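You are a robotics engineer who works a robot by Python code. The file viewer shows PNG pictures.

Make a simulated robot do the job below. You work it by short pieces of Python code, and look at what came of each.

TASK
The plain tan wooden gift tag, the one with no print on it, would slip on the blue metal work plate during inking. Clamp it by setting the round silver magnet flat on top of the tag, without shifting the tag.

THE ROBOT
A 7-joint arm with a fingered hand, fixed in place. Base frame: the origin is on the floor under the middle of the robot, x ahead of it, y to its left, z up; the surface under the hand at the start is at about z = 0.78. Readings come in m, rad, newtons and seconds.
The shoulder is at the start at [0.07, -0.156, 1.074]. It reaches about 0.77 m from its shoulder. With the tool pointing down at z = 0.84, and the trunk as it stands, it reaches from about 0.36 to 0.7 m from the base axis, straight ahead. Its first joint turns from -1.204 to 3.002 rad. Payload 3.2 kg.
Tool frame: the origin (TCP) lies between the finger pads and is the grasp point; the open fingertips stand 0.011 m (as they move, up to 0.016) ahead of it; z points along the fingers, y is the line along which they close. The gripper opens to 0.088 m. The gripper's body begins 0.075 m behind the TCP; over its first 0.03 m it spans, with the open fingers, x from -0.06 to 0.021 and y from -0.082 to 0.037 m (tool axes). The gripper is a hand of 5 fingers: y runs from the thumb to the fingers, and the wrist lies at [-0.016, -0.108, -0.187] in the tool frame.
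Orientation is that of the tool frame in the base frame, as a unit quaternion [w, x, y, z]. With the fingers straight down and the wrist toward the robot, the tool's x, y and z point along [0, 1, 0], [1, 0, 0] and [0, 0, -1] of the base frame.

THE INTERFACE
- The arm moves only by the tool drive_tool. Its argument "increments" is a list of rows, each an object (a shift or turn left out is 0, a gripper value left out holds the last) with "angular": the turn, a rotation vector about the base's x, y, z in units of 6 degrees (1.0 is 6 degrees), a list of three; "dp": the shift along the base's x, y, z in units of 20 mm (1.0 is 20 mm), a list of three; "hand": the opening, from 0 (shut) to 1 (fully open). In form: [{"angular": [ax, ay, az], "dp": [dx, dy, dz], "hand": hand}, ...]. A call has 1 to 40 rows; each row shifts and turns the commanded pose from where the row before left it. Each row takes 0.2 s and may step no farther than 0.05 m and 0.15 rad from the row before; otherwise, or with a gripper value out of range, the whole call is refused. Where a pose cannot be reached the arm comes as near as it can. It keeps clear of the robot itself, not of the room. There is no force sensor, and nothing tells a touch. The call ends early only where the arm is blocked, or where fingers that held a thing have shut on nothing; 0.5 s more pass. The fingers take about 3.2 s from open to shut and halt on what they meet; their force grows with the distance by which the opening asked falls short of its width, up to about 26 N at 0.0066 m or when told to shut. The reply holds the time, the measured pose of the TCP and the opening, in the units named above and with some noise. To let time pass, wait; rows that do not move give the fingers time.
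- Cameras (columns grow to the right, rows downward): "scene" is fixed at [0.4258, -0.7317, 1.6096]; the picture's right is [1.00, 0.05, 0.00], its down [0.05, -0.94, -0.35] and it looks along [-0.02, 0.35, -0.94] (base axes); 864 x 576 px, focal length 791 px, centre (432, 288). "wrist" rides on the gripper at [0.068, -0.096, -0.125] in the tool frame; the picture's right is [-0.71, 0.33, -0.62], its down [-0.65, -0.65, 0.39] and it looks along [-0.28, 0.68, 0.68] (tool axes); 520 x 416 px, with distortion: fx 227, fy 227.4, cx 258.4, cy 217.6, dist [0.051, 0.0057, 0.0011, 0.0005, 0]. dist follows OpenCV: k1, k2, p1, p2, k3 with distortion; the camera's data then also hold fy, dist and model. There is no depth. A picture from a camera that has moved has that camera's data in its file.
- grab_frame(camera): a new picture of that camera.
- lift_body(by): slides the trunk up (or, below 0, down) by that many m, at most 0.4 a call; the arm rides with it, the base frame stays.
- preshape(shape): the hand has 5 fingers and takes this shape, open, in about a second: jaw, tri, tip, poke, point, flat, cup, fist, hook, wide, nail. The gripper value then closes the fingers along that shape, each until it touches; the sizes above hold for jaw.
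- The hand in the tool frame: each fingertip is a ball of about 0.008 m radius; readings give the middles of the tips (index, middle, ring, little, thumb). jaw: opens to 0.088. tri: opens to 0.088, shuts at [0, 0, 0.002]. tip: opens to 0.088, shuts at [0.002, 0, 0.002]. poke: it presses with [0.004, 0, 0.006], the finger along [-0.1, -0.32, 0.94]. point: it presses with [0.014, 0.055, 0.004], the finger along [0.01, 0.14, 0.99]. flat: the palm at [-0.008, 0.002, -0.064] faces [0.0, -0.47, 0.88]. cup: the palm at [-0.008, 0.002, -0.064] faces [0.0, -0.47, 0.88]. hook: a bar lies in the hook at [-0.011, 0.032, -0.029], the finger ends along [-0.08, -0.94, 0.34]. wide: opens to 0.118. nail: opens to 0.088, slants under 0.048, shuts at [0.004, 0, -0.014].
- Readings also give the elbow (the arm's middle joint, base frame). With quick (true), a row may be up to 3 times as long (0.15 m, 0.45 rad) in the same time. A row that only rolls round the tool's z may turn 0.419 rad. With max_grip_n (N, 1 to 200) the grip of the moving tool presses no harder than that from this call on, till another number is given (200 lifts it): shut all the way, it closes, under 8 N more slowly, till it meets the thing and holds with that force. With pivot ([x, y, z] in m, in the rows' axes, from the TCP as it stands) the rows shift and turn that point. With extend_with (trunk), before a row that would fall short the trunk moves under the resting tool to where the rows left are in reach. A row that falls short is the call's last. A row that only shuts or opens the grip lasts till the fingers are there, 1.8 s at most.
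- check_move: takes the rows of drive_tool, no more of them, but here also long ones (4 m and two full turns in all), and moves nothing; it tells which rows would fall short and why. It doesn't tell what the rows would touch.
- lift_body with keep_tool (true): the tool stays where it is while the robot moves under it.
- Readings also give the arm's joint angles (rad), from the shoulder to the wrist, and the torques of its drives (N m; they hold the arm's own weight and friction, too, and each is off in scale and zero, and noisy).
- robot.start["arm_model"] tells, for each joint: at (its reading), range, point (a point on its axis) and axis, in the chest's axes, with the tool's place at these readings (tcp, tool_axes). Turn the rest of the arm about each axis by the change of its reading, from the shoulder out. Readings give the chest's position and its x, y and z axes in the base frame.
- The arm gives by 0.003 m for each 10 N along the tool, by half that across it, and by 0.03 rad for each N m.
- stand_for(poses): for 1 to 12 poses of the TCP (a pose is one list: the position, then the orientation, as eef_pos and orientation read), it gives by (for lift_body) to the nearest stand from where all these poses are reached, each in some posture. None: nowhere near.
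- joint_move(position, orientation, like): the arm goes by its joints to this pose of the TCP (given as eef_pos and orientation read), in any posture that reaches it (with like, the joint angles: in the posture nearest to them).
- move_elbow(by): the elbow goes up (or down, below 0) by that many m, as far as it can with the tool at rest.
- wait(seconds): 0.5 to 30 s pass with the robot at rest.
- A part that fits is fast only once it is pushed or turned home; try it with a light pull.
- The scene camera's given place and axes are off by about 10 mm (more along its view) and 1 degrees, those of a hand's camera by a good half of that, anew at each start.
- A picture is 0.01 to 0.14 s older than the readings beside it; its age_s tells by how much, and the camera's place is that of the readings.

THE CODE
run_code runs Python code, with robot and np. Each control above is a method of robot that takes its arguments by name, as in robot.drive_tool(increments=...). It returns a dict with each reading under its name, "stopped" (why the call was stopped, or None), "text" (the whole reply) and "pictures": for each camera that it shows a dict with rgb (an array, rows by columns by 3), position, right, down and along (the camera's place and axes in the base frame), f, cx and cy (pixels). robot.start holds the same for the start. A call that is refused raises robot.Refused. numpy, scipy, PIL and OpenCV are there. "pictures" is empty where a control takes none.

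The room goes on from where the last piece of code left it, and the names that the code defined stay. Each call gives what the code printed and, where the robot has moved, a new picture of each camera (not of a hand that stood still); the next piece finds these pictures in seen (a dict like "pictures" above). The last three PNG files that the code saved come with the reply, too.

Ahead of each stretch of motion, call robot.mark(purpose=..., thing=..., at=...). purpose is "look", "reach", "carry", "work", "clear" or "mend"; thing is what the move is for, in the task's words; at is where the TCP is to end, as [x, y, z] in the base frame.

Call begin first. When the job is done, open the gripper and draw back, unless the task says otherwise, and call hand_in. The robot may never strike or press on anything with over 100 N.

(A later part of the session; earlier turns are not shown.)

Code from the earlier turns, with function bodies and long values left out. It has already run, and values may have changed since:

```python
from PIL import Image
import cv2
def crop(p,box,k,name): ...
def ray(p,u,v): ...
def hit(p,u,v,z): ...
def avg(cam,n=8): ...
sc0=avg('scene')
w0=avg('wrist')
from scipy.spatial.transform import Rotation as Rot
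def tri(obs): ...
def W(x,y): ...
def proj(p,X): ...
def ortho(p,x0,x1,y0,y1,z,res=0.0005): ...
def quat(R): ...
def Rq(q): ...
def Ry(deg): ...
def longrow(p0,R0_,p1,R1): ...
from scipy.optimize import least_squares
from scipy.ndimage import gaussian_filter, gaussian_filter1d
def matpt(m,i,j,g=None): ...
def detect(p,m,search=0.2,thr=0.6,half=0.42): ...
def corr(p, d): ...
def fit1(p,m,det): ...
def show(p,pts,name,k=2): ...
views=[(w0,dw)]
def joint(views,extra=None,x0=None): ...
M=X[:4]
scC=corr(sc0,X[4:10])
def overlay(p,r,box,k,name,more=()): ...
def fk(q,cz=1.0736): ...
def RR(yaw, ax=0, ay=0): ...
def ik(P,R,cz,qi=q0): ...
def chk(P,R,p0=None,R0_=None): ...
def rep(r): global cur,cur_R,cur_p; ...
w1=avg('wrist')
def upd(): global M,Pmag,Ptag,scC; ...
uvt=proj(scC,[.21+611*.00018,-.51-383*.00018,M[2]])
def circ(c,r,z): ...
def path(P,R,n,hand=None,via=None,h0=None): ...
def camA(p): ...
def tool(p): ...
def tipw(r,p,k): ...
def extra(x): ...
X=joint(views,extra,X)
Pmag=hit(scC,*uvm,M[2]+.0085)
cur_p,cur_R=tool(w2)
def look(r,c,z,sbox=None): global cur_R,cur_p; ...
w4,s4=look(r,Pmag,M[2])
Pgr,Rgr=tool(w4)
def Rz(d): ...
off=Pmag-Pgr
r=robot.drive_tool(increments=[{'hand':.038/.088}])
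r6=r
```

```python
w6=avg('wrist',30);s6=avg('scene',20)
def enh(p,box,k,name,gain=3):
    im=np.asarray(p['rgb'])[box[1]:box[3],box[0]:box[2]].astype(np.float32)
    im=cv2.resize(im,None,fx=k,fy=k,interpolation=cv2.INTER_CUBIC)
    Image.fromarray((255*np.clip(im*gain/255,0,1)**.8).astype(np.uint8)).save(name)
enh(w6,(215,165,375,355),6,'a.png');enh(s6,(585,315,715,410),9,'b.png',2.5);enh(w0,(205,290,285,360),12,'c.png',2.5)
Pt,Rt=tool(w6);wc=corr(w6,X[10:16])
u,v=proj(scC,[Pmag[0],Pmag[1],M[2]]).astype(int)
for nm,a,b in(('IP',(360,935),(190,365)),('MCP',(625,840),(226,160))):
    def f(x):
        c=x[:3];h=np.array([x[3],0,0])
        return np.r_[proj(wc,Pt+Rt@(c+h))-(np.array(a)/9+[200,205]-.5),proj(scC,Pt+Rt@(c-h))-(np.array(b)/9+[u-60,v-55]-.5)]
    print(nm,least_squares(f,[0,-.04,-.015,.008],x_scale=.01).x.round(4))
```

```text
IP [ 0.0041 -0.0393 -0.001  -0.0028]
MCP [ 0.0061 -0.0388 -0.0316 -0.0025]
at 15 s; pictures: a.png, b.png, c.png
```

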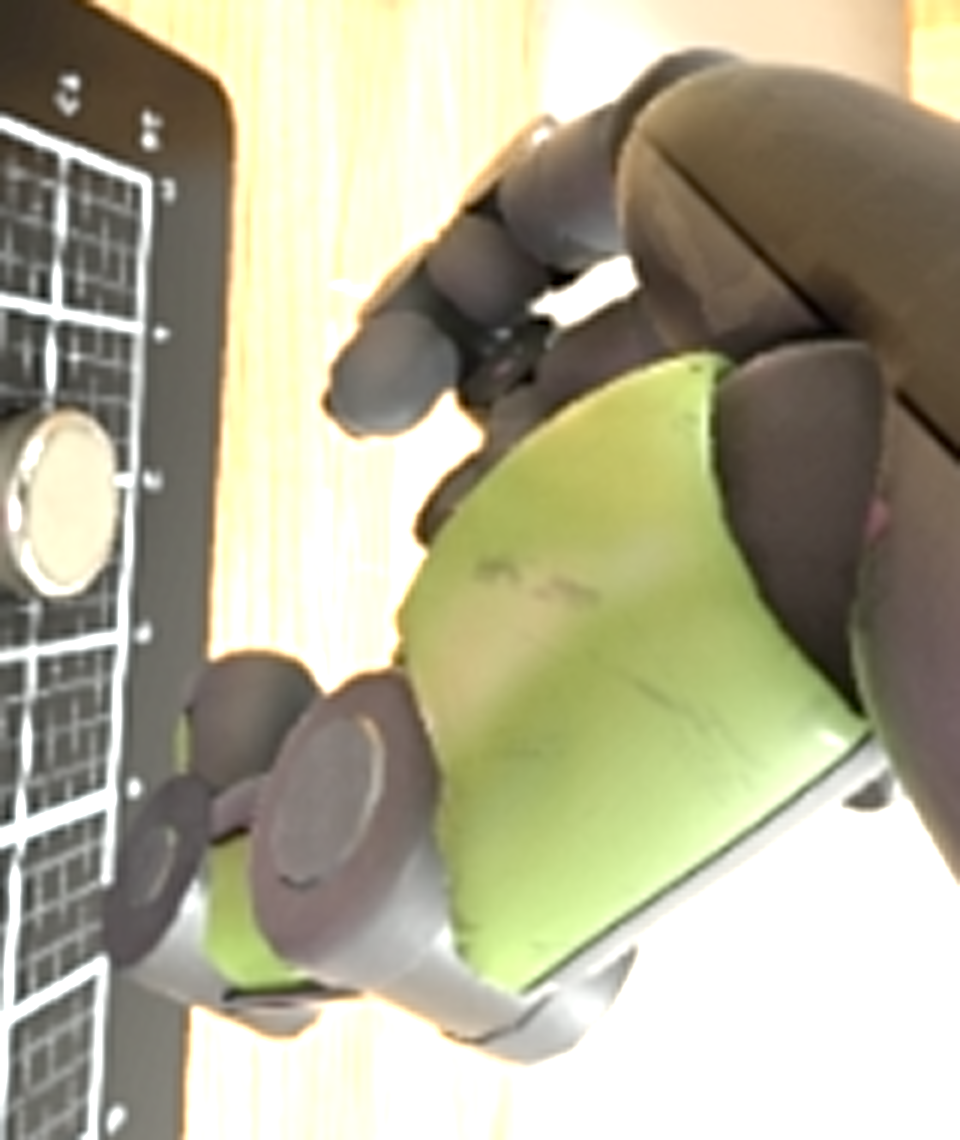

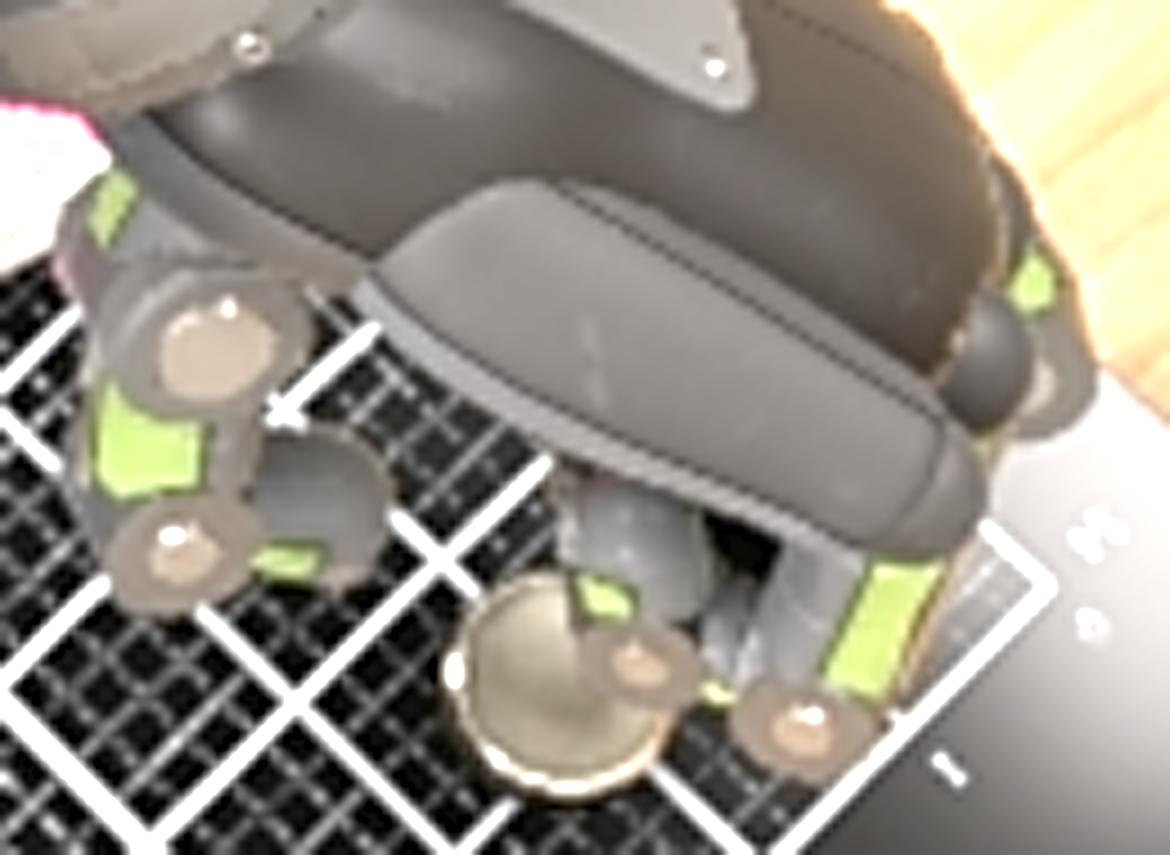

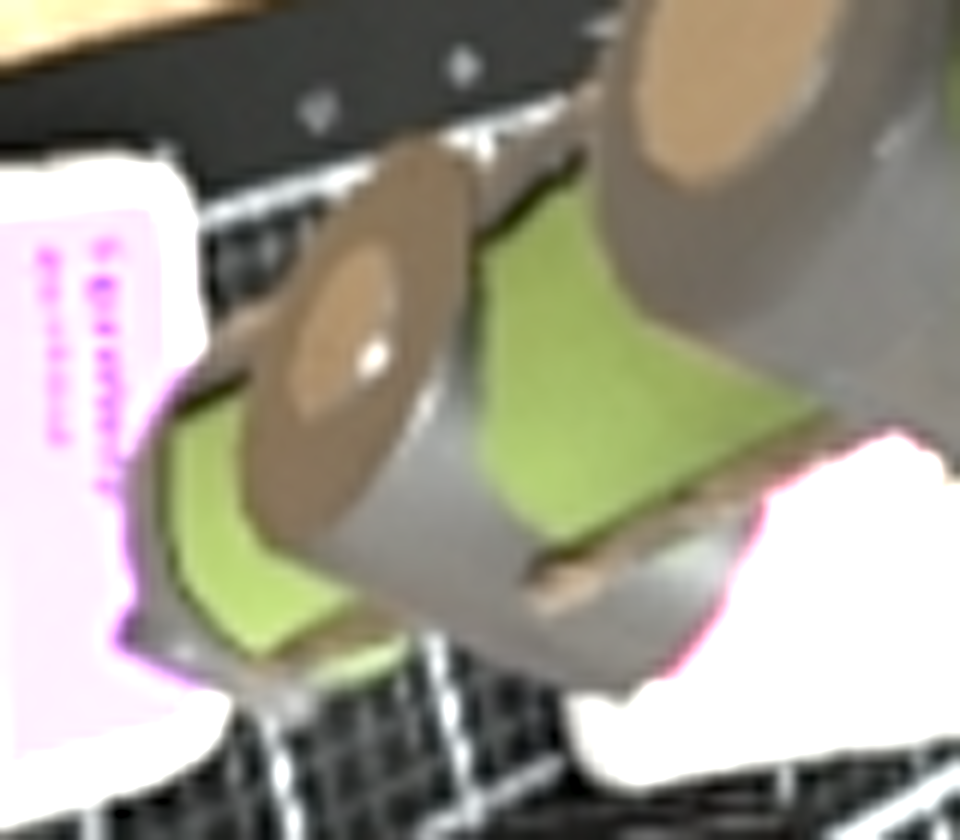

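```python
Pmag=np.array([.6229,-.5524,M[2]+.0085])
Rg=RR(2,0,-34);mid=(np.array(r6['fingertips'][0])+r6['fingertips'][4])/2
Pg=np.array([Pmag[0]+.0003,Pmag[1]+.0003,M[2]+.0072])-Rg@mid;print(Pg)
cur_p,cur_R=tool(w6)
rows=path(Pg,Rg,8,via=[[Pg[0],Pg[1],.825],[Pg[0],Pg[1],.805]]);c=robot.check_move(increments=rows);print(c['text'])
if 'every row' in c['text']:
    robot.mark(purpose="mend",thing="round silver magnet",at=Pg.tolist())
    r=robot.drive_tool(increments=rows);rep(r);r7=r;w7,s7=look(r,Pmag,M[2])
```

```text
[ 0.62421831 -0.5612029   0.78453419]
every row is in reach
fingertips at the last pose, as now bent (base frame): [[0.65, -0.55, 0.793], [0.622, -0.546, 0.823], [0.62, -0.557, 0.839], [0.617, -0.566, 0.852], [0.597, -0.552, 0.794]]
clock: 16.5
eef_pos: [0.6234, -0.5606, 0.7874]
orientation: [0.213, 0.662, 0.689, -0.202]
opening: 0.0373
shape: nail
fingertips: [[0.0033, 0.0259, -0.0127], [-0.01, -0.0011, -0.04], [-0.0285, -0.0049, -0.0466], [-0.042, -0.0071, -0.0532], [0.0016, -0.0268, -0.0137]]
joint angles: [1.761, 0.394, -0.836, 0.586, -2.03, 0.501, 1.868]
joint torques: [12.17, -2.32, -2.03, -4.86, 0.21, -0.5, 0.09]
elbow: [0.2916, -0.2677, 1.0093]
joints allow a turn about the tool's z of: [0.524, 0.0]
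trunk travel left (down, up): [-0.609, 0.231]
chest position: [0.0006, -0.0006, 0.9832]
chest axes: [[1.0, 0.0, -0.0007], [0.0, 1.0, 0.0017], [0.0007, -0.0017, 1.0]]
tool [ 0.6248 -0.5623  0.786 ] index [ 0.6503 -0.5515  0.7948] thumb [ 0.5976 -0.5544  0.7963]
at 16 s; pictures: scene, wrist, a.png, b.png
```

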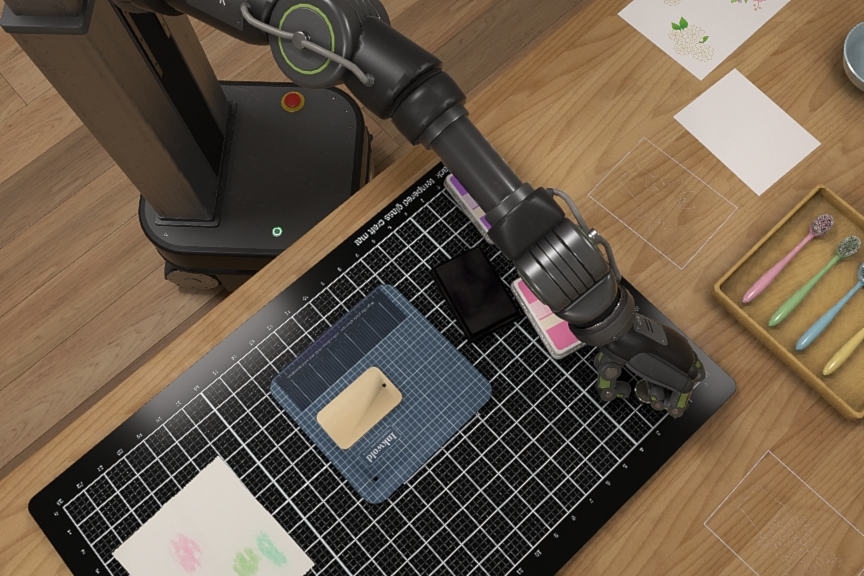

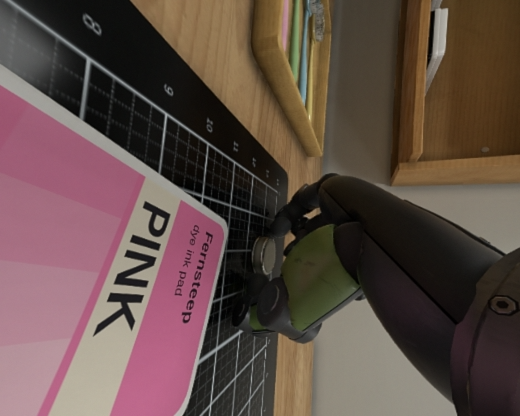

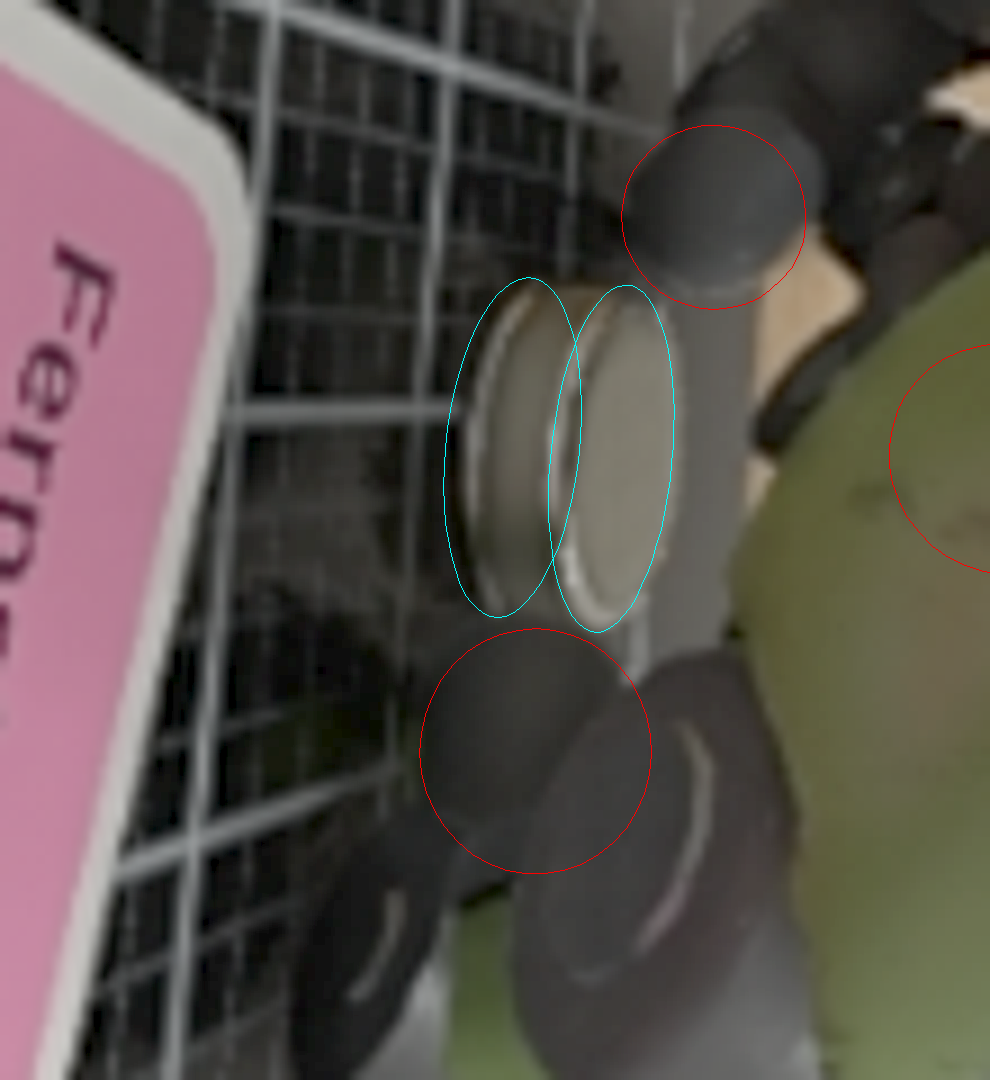

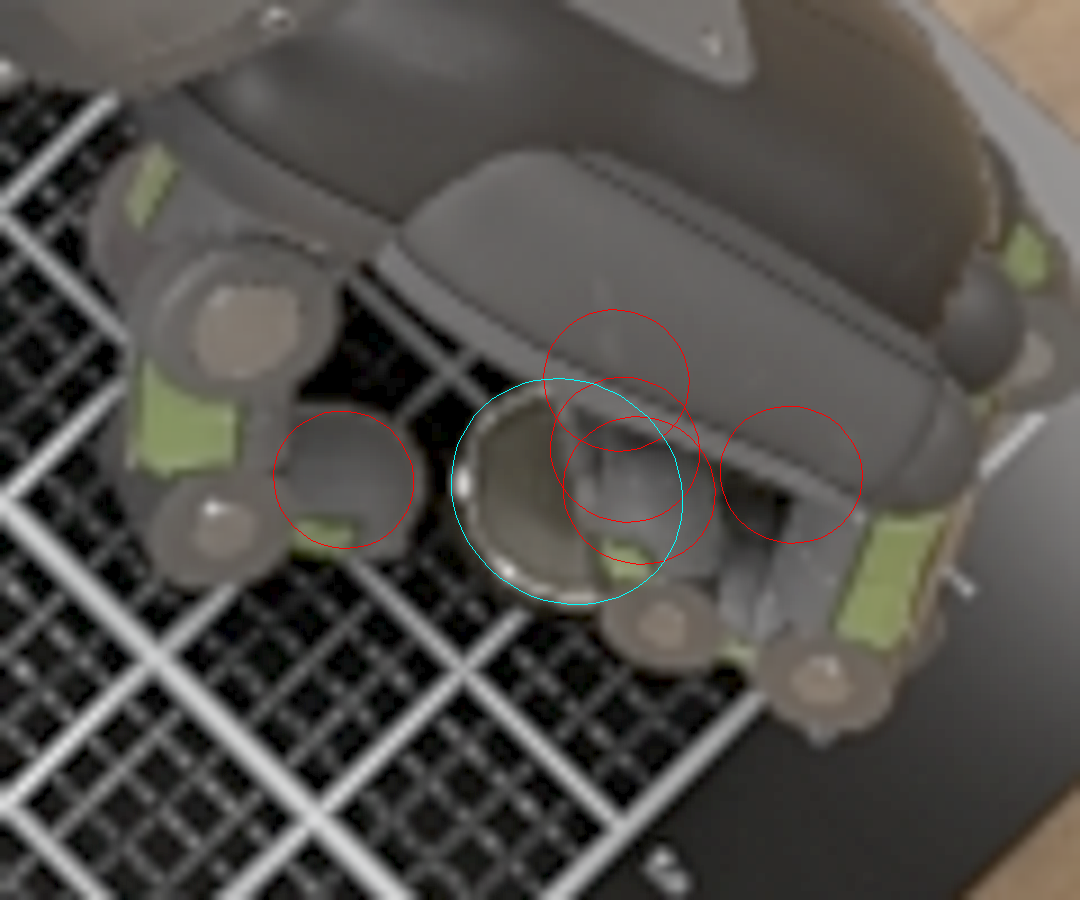

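```python
r=robot.drive_tool(increments=[{'dp':[-.03,.05,-.02],'hand':0.},{'hand':0.}],max_grip_n=5);rep(r)
r8=r;w8=robot.grab_frame(camera='wrist')['pictures']['wrist']
print('index',tipw(r,w8,0).round(4),'thumb',tipw(r,w8,4).round(4))
enh(w8,(215,195,325,315),8,'c.png',2.5)
if .022<r['opening']<.0295:
    robot.mark(purpose="carry",thing="round silver magnet",at=[.319,-.590,.792])
    r=robot.drive_tool(increments=[{'dp':[0,0,.2]},{'dp':[0,0,.4]},{'dp':[0,0,.4]}]);rep(r)
    r9=r;w9,s9=look(r,Pmag,M[2]+.018)
```

```text
clock: 17.4
eef_pos: [0.6259, -0.5583, 0.7865]
orientation: [0.213, 0.663, 0.688, -0.202]
opening: 0.0238
shape: nail
fingertips: [[0.0041, 0.0192, -0.0124], [-0.01, -0.0011, -0.04], [-0.0285, -0.0049, -0.0466], [-0.042, -0.0071, -0.0532], [0.0028, -0.0212, -0.0123]]
joint angles: [1.763, 0.389, -0.833, 0.595, -2.026, 0.496, 1.862]
joint torques: [11.37, -1.55, -1.96, -3.08, -0.09, -0.01, 0.03]
elbow: [0.2914, -0.2687, 1.0088]
joints allow a turn about the tool's z of: [0.524, 0.0]
trunk travel left (down, up): [-0.609, 0.231]
chest position: [-0.0006, -0.0013, 0.9829]
chest axes: [[1.0, 0.0001, -0.0005], [-0.0001, 1.0, 0.0012], [0.0005, -0.0012, 1.0]]
index [ 0.6432 -0.5479  0.7941] thumb [ 0.6029 -0.5506  0.7943]
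clock: 18.4
eef_pos: [0.6221, -0.5605, 0.8041]
orientation: [0.211, 0.662, 0.69, -0.202]
opening: 0.0206
shape: nail
fingertips: [[0.0047, 0.0176, -0.0133], [-0.0092, -0.0018, -0.0465], [-0.0274, -0.0046, -0.052], [-0.0422, -0.0065, -0.0571], [0.0023, -0.0199, -0.0139]]
joint angles: [1.806, 0.379, -0.862, 0.618, -2.035, 0.527, 1.864]
joint torques: [13.74, -2.77, -2.94, -5.05, 0.17, -0.9, 0.09]
elbow: [0.2905, -0.267, 1.0153]
joints allow a turn about the tool's z of: [0.524, 0.0]
trunk travel left (down, up): [-0.609, 0.231]
chest position: [-0.0005, -0.002, 0.9831]
chest axes: [[1.0, 0.0, -0.001], [0.0001, 1.0, 0.0018], [0.001, -0.0018, 1.0]]
tool [ 0.623  -0.5603  0.8035] index [ 0.6401 -0.5482  0.8119] thumb [ 0.6027 -0.5514  0.8136]
at 18 s; pictures: scene, wrist, c.png, a.png, b.png
```

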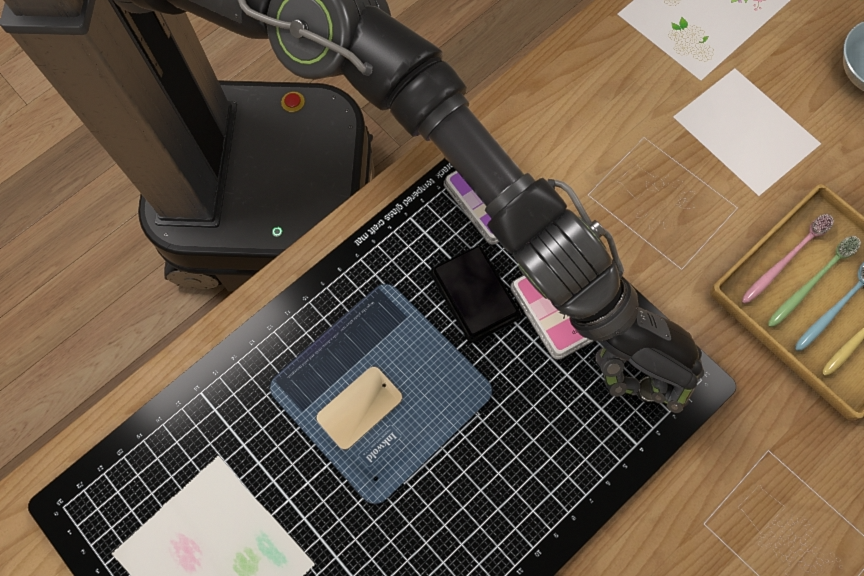

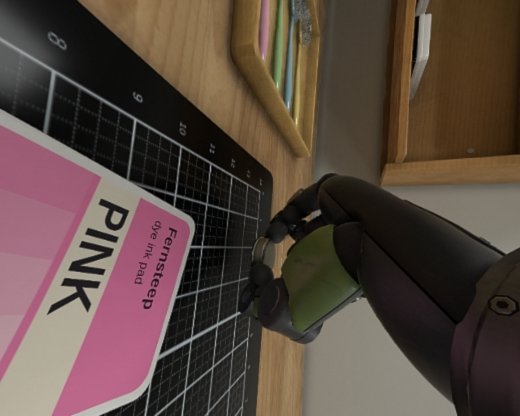

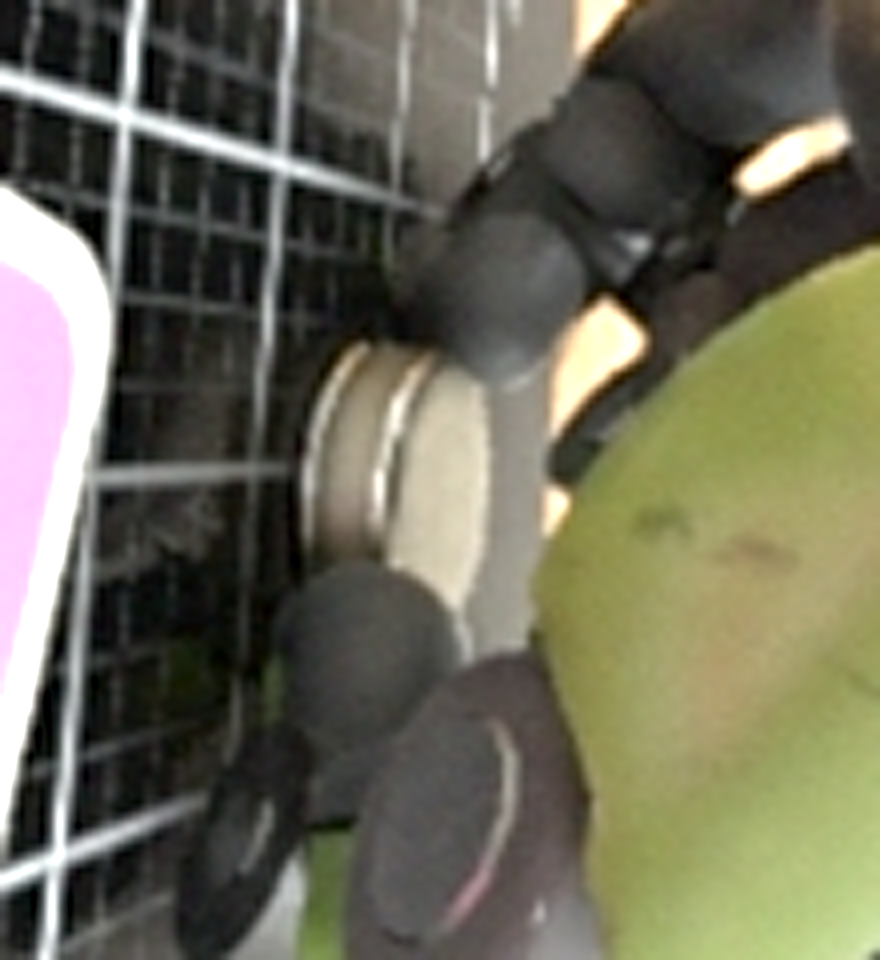

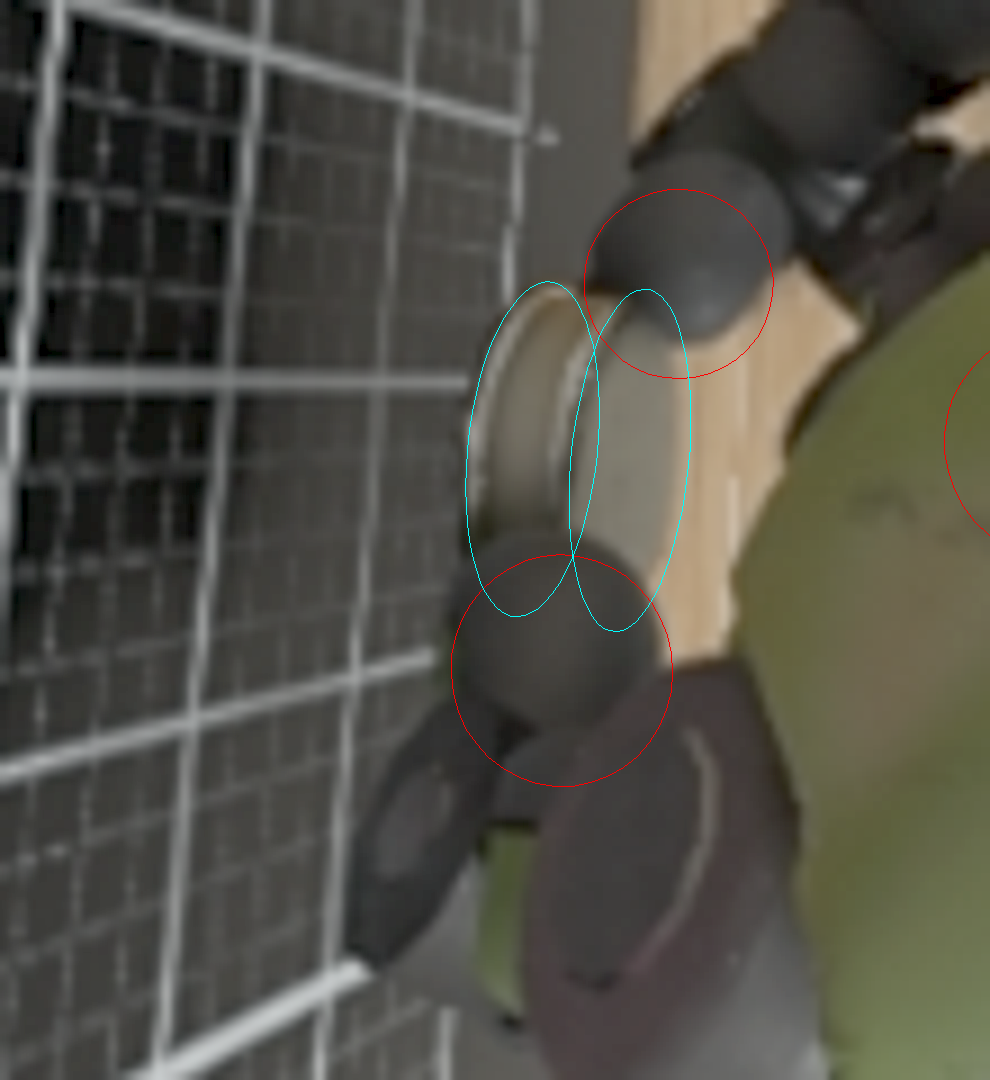

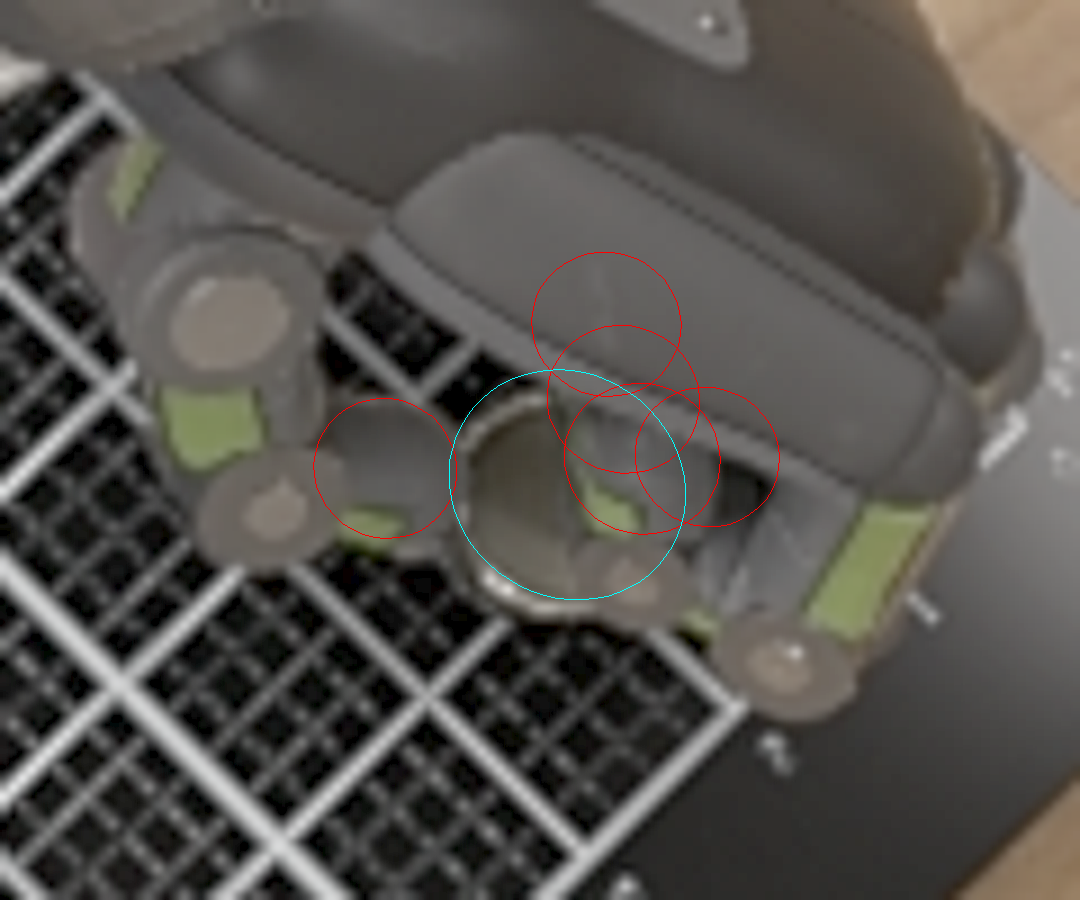

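```python
wa=avg('wrist',4);enh(wa,(215,195,325,315),8,'c.png',2.5)
# plate height: same ortho patch from the scene and the earlier wrist views
w1c=corr(w1,X[10:16]+X[22:28]);w0c=corr(w0,X[10:16]+X[16:22])
ims=[]
for dz in (.002,.006,.010):
    ims.append(np.hstack([ortho(p,.42,.48,-.585,-.525,M[2]+dz,.0002) for p in (scC,w0c,w1c)]))
Image.fromarray((255*(np.vstack(ims)/255.)**.7).astype(np.uint8)).save('a.png')
# plate grid pitch as seen at the mat's level
o=ortho(scC,.36,.44,-.60,-.52,M[2],.0002).mean(2);o-=gaussian_filter(o,15)
yy,xx=np.mgrid[:o.shape[0],:o.shape[1]]*.0002;win=np.clip(1-np.hypot(xx-.04,yy-.04)/.04,0,.5);o=(o*win)[::2,::2];xx=xx[::2,::2];yy=yy[::2,::2]
from scipy.optimize import minimize
for a0 in (45,135):
    f=lambda x:-abs((o*np.exp(2j*np.pi*(xx*np.cos(np.radians(x[1]))+yy*np.sin(np.radians(x[1])))/(x[0]*1e-3))).sum())
    rr=minimize(f,[6.4,a0],method='Nelder-Mead');print(rr.x,(scC['position'][2]-M[2])*(1-6.35/rr.x[0]))
```

```text
[ 6.408034   44.00658955] 0.007598888415103704
[  6.37494054 134.0026543 ] 0.00328263147794496
at 18 s; pictures: c.png, a.png
```

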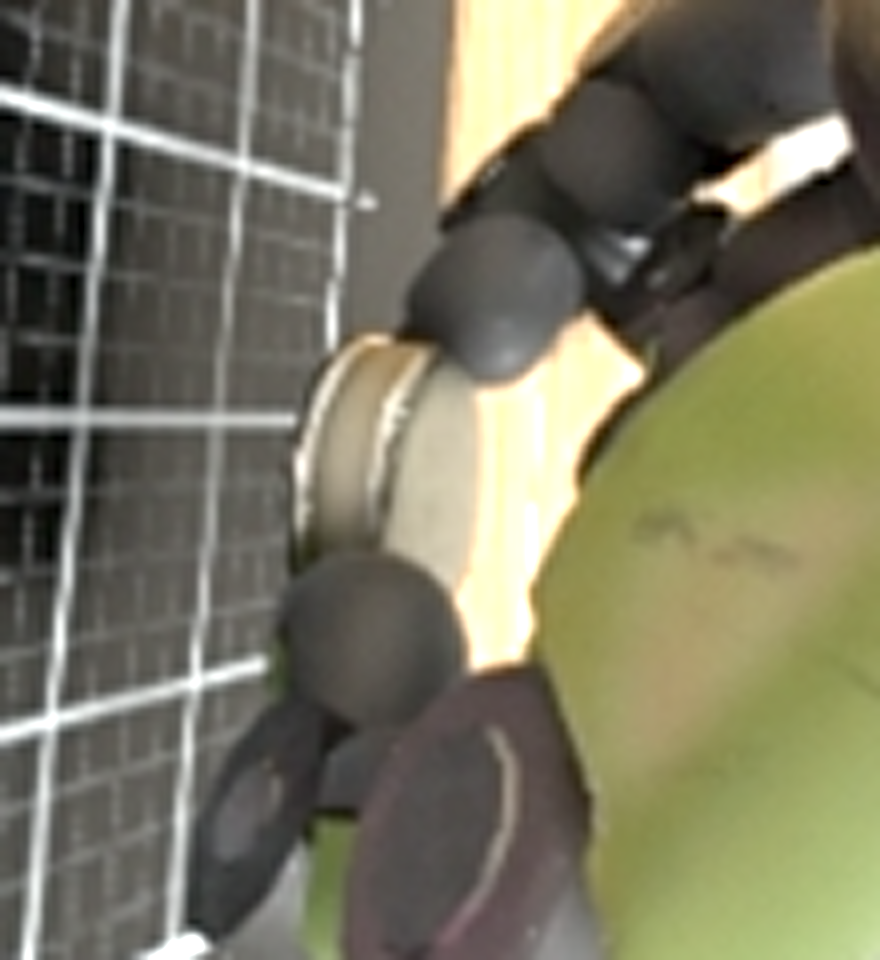

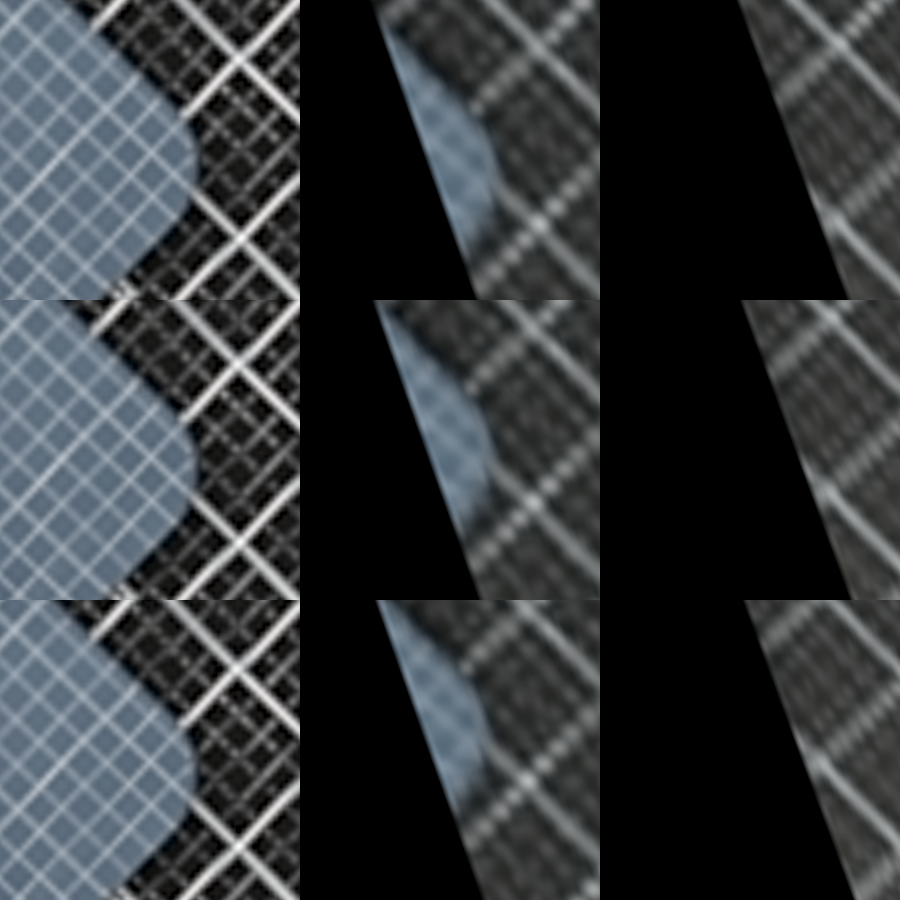

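```python
cur_p,cur_R=tool(wa);Rc=cur_R.copy()
Ptag=hit(scC,*uvt,M[2]+.0065);offm=np.array([-.001,.0068,-.0002])
Pp=Ptag-offm;print(Ptag,Pp)
rows=path(Pp+[0,0,.03],Rc,15,via=[[.58,-.575,.85],[.34,-.59,.85]]);c=robot.check_move(increments=rows);print(c['text'],max(np.linalg.norm(x['dp']) for x in rows)*.02)
if 'every row' in c['text']:
    robot.mark(purpose="carry",thing="round silver magnet",at=Pp.tolist())
    r=robot.drive_tool(increments=rows);rep(r);r10=r;w10,s10=look(r,cur_p+offm,cur_p[2]+offm[2])
```

```text
[ 0.31903746 -0.58182729  0.79299295] [ 0.32003746 -0.58862729  0.79319295]
every row is in reach
fingertips at the last pose, as now bent (base frame): [[0.338, -0.576, 0.832], [0.319, -0.57, 0.867], [0.316, -0.582, 0.883], [0.314, -0.591, 0.895], [0.3, -0.579, 0.833]] 0.04071173856595263
clock: 22.3
eef_pos: [0.3198, -0.5877, 0.8243]
orientation: [0.209, 0.664, 0.688, -0.206]
opening: 0.02
shape: nail
fingertips: [[0.0039, 0.0184, -0.0131], [-0.0092, -0.0018, -0.0465], [-0.028, -0.0026, -0.0521], [-0.0422, -0.0065, -0.0571], [0.0019, -0.0198, -0.013]]
joint angles: [2.824, 0.4, -1.152, 1.895, -1.482, 0.518, 0.323]
joint torques: [4.97, -9.23, -0.18, -5.97, 0.61, 0.39, -0.02]
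elbow: [0.1482, -0.2732, 1.1884]
joints allow a turn about the tool's z of: [4.887, -4.887]
trunk travel left (down, up): [-0.609, 0.231]
chest position: [-0.0002, -0.0012, 0.9836]
chest axes: [[1.0, 0.0, -0.0001], [0.0, 1.0, 0.002], [0.0001, -0.002, 1.0]]
tool [ 0.3214 -0.5875  0.8225] index [ 0.3394 -0.5764  0.8311] thumb [ 0.3013 -0.5793  0.8322]
at 22 s; pictures: scene, wrist, a.png, b.png
```

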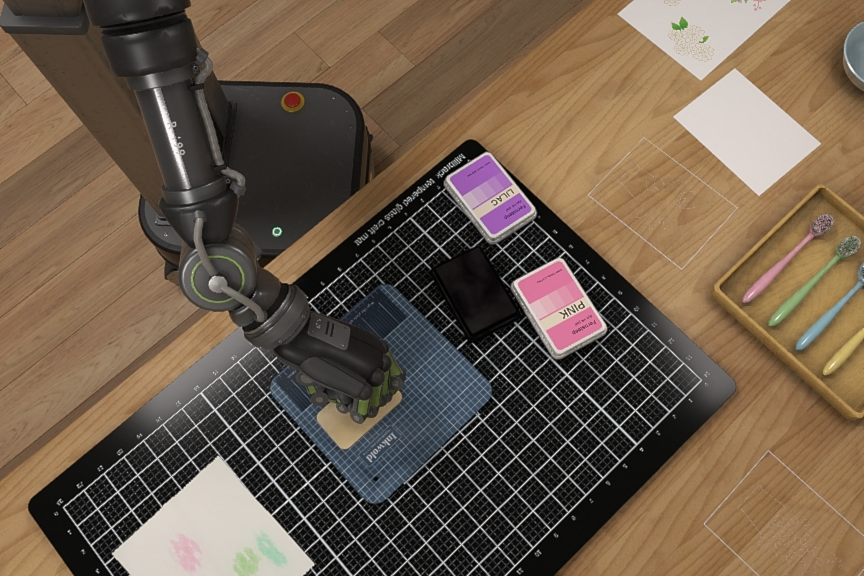

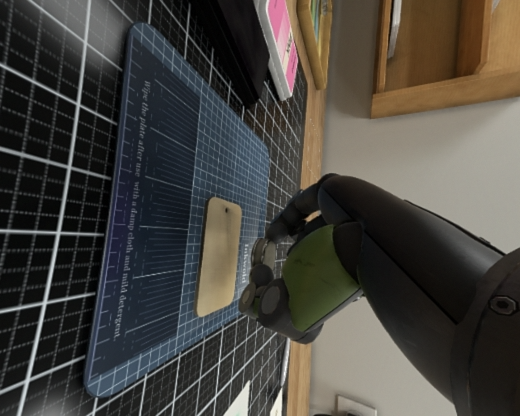

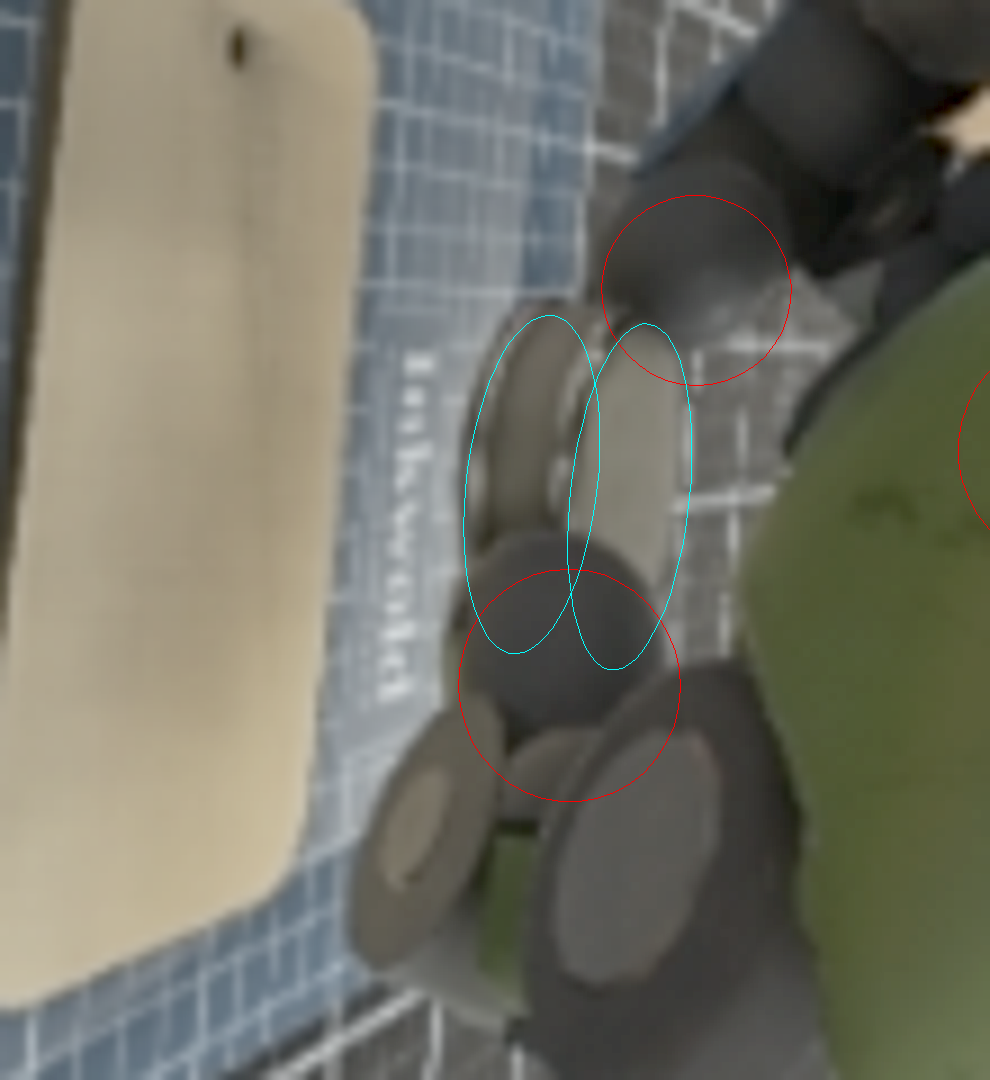

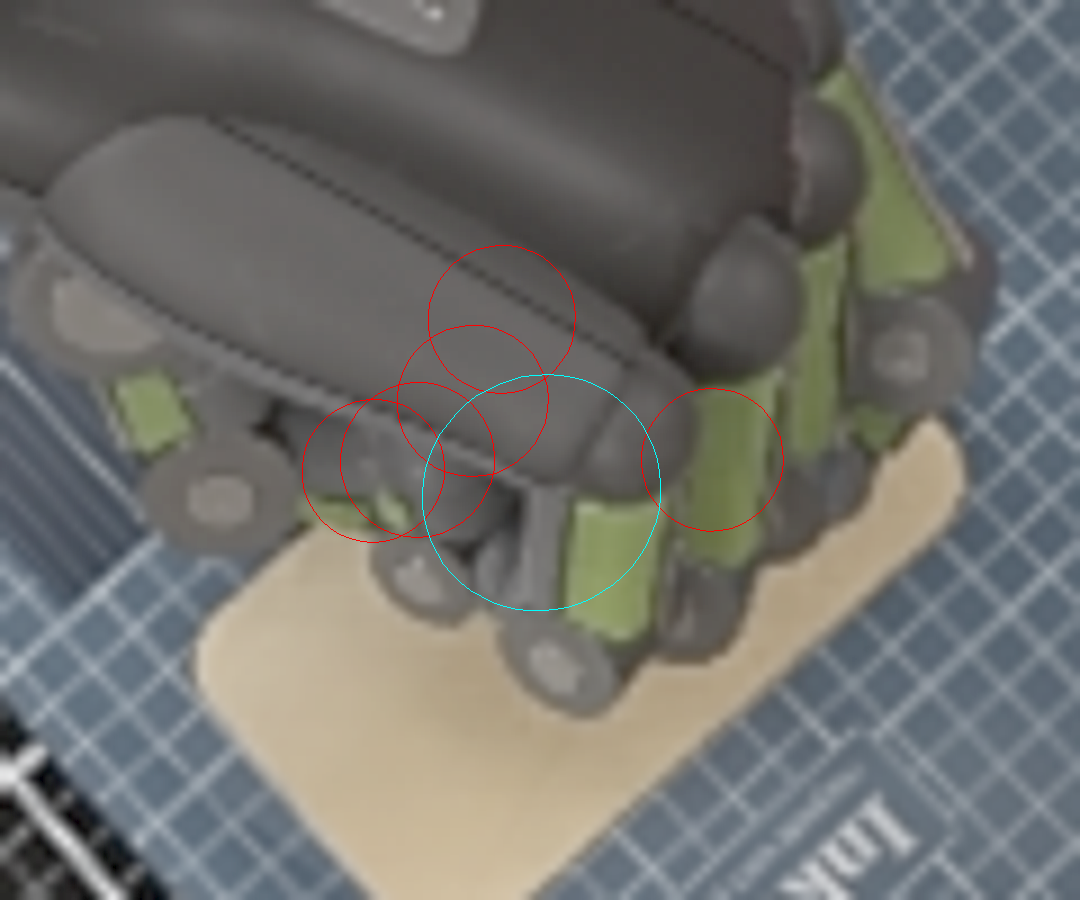

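```python
d10=detect(corr(w10,X[10:16]),M,.2,.55);print(len(d10))
d6=detect(corr(w6,X[10:16]),M,.2,.55);d9=detect(corr(wa,X[10:16]),M,.2,.55);print(len(d6),len(d9))
X2=joint(views+[(w6,d6),(wa,d9),(w10,d10)],extra,X);print(X2[16:].reshape(-1,6).round(4))
wC=corr(w10,X2[10:16]+X2[-6:]);sC=corr(sc0,X2[4:10]);sC['rgb']=scC['rgb']
hole_s=proj(scC,[0,0,0]);
def dark(p,u,v,rad):
    g=np.asarray(p['rgb']).mean(2)[v-rad:v+rad+1,u-rad:u+rad+1];w=np.clip(np.median(g)*.8-g,0,None);yy,xx=np.mgrid[-rad:rad+1,-rad:rad+1]
    return u+(w*xx).sum()/w.sum(),v+(w*yy).sum()/w.sum()
hs=dark(sC,384,385,3);hw=dark(wC,226,210,4);H,e=tri([(sC,*hs),(wC,*hw)]);print(hs,hw,H,e,H[2]-X2[2])
Image.fromarray(np.hstack([ortho(p,.265,.375,-.635,-.525,H[2],.0002) for p in (sC,wC)])).save('a.png')
enh(w10,(215,195,325,315),8,'c.png',2.)
```

```text
47
15 14
mat [ 0.6838 -0.5366  0.7861  3.9257] [0.0007 0.0007 0.0006 0.0011] 
scene [-0.0031  0.005  -0.0184 -0.0098 -0.0191  0.0152] 
wrist [ 0.0011 -0.0009 -0.0035  0.0106 -0.0006 -0.0003] [0.0006 0.0006 0.0008 0.0013 0.001  0.001 ] cost 66.91782256026642
[[ 0.0001  0.0005 -0.     -0.0014 -0.0007 -0.0013]
 [-0.     -0.0003  0.0002  0.0005  0.0007  0.0009]
 [-0.0003 -0.0002 -0.0003 -0.0001 -0.0001  0.0008]
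 [-0.0002 -0.0004  0.0002  0.0009 -0.0005 -0.0002]
 [-0.0002  0.0003  0.0006 -0.     -0.     -0.0004]
 [ 0.0007  0.0002 -0.0009  0.0004  0.0007  0.0002]]
(np.float64(383.58851892691195), np.float64(384.9241871848967)) (np.float64(226.06929419525065), np.float64(209.9697889182058)) [ 0.34375416 -0.55721108  0.79215264] [0.00010105514377826814, 0.00010105514377813995] 0.0060793410503536816
at 22 s; pictures: a.png, c.png
```

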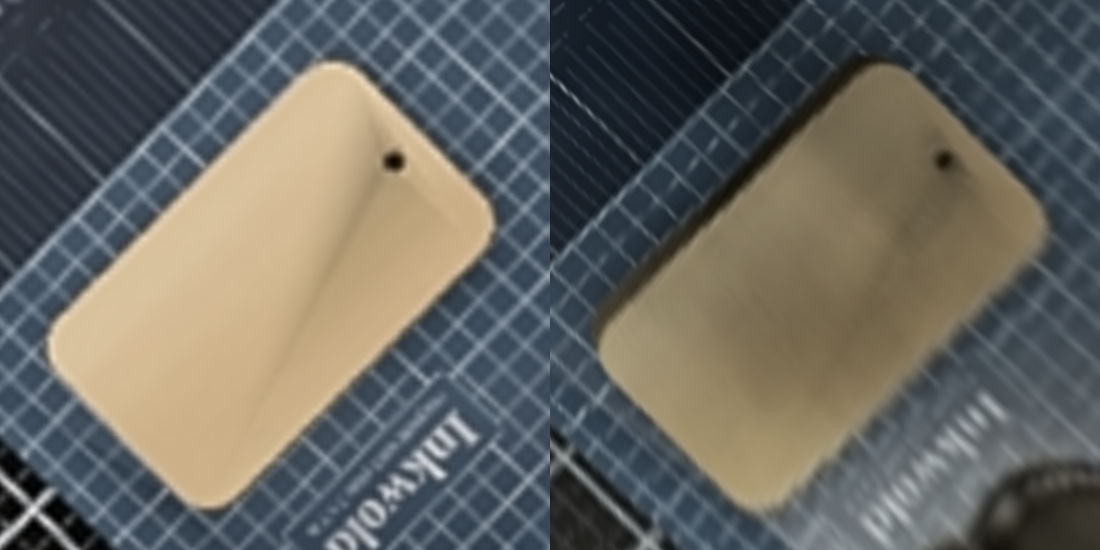

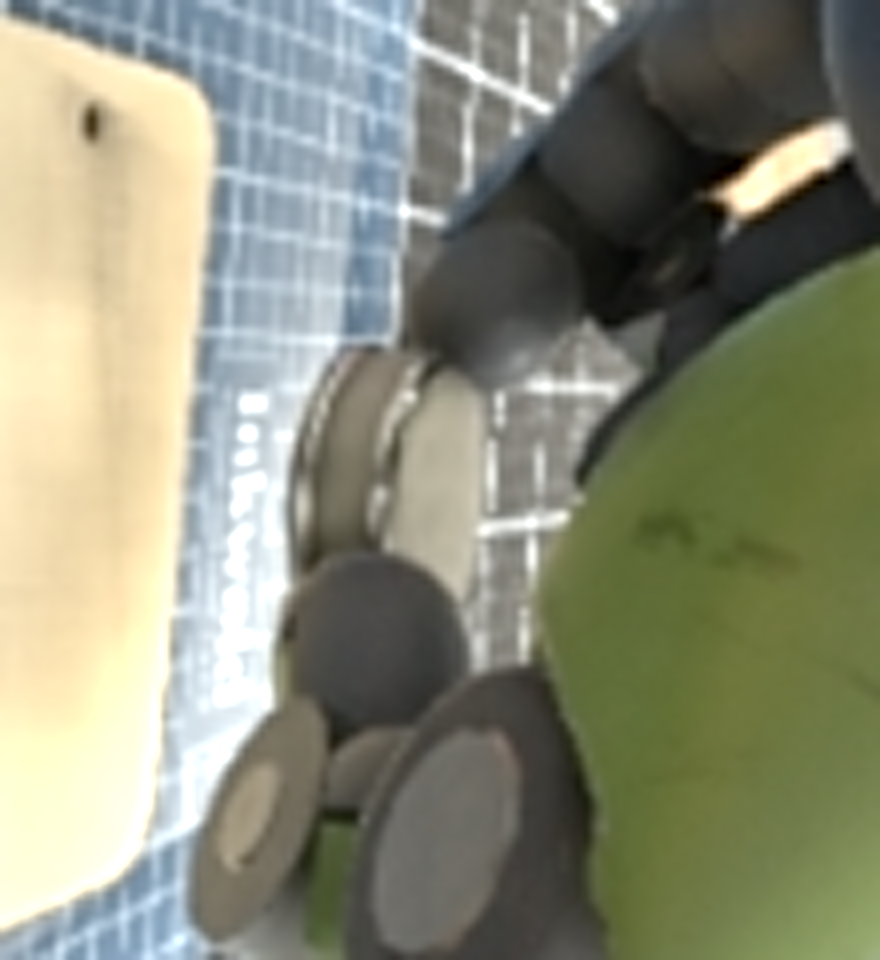

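```python
cur_p,cur_R=tool(w10);Ptag=hit(sC,*uvt,H[2]);Pp=cur_p+[-.0018,-.0018,-.0295];print(Ptag,Pp)
robot.mark(purpose="carry",thing="round silver magnet",at=Pp.tolist())
r=robot.drive_tool(increments=path(Pp,cur_R,9,via=[Pp+[0,0,.01]]));rep(r);r11=r
w11,s11=look(r,Ptag,H[2]);enh(w11,(215,195,325,315),8,'c.png',1.8)
```

```text
[ 0.31918647 -0.5818982   0.79215264] [ 0.31956079 -0.58930127  0.79298468]
clock: 24.5
eef_pos: [0.3183, -0.5905, 0.7947]
orientation: [0.209, 0.664, 0.688, -0.206]
opening: 0.02
shape: nail
fingertips: [[0.0039, 0.0184, -0.0131], [-0.0092, -0.0018, -0.0465], [-0.028, -0.0026, -0.0521], [-0.0422, -0.0065, -0.0571], [0.0019, -0.0198, -0.013]]
joint angles: [2.597, 0.405, -1.157, 1.883, -1.264, 0.677, 0.239]
joint torques: [5.83, -8.48, -1.84, -5.09, 0.54, 0.55, 0.08]
elbow: [0.1935, -0.2746, 1.1633]
joints allow a turn about the tool's z of: [5.061, -4.887]
trunk travel left (down, up): [-0.609, 0.231]
chest position: [-0.0002, -0.0011, 0.9833]
chest axes: [[1.0, 0.0, -0.0001], [0.0, 1.0, 0.0019], [0.0001, -0.0019, 1.0]]
tool [ 0.3178 -0.5921  0.7943] index [ 0.3358 -0.5809  0.803 ] thumb [ 0.2977 -0.5838  0.8041]
at 25 s; pictures: scene, wrist, a.png, b.png, c.png
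```

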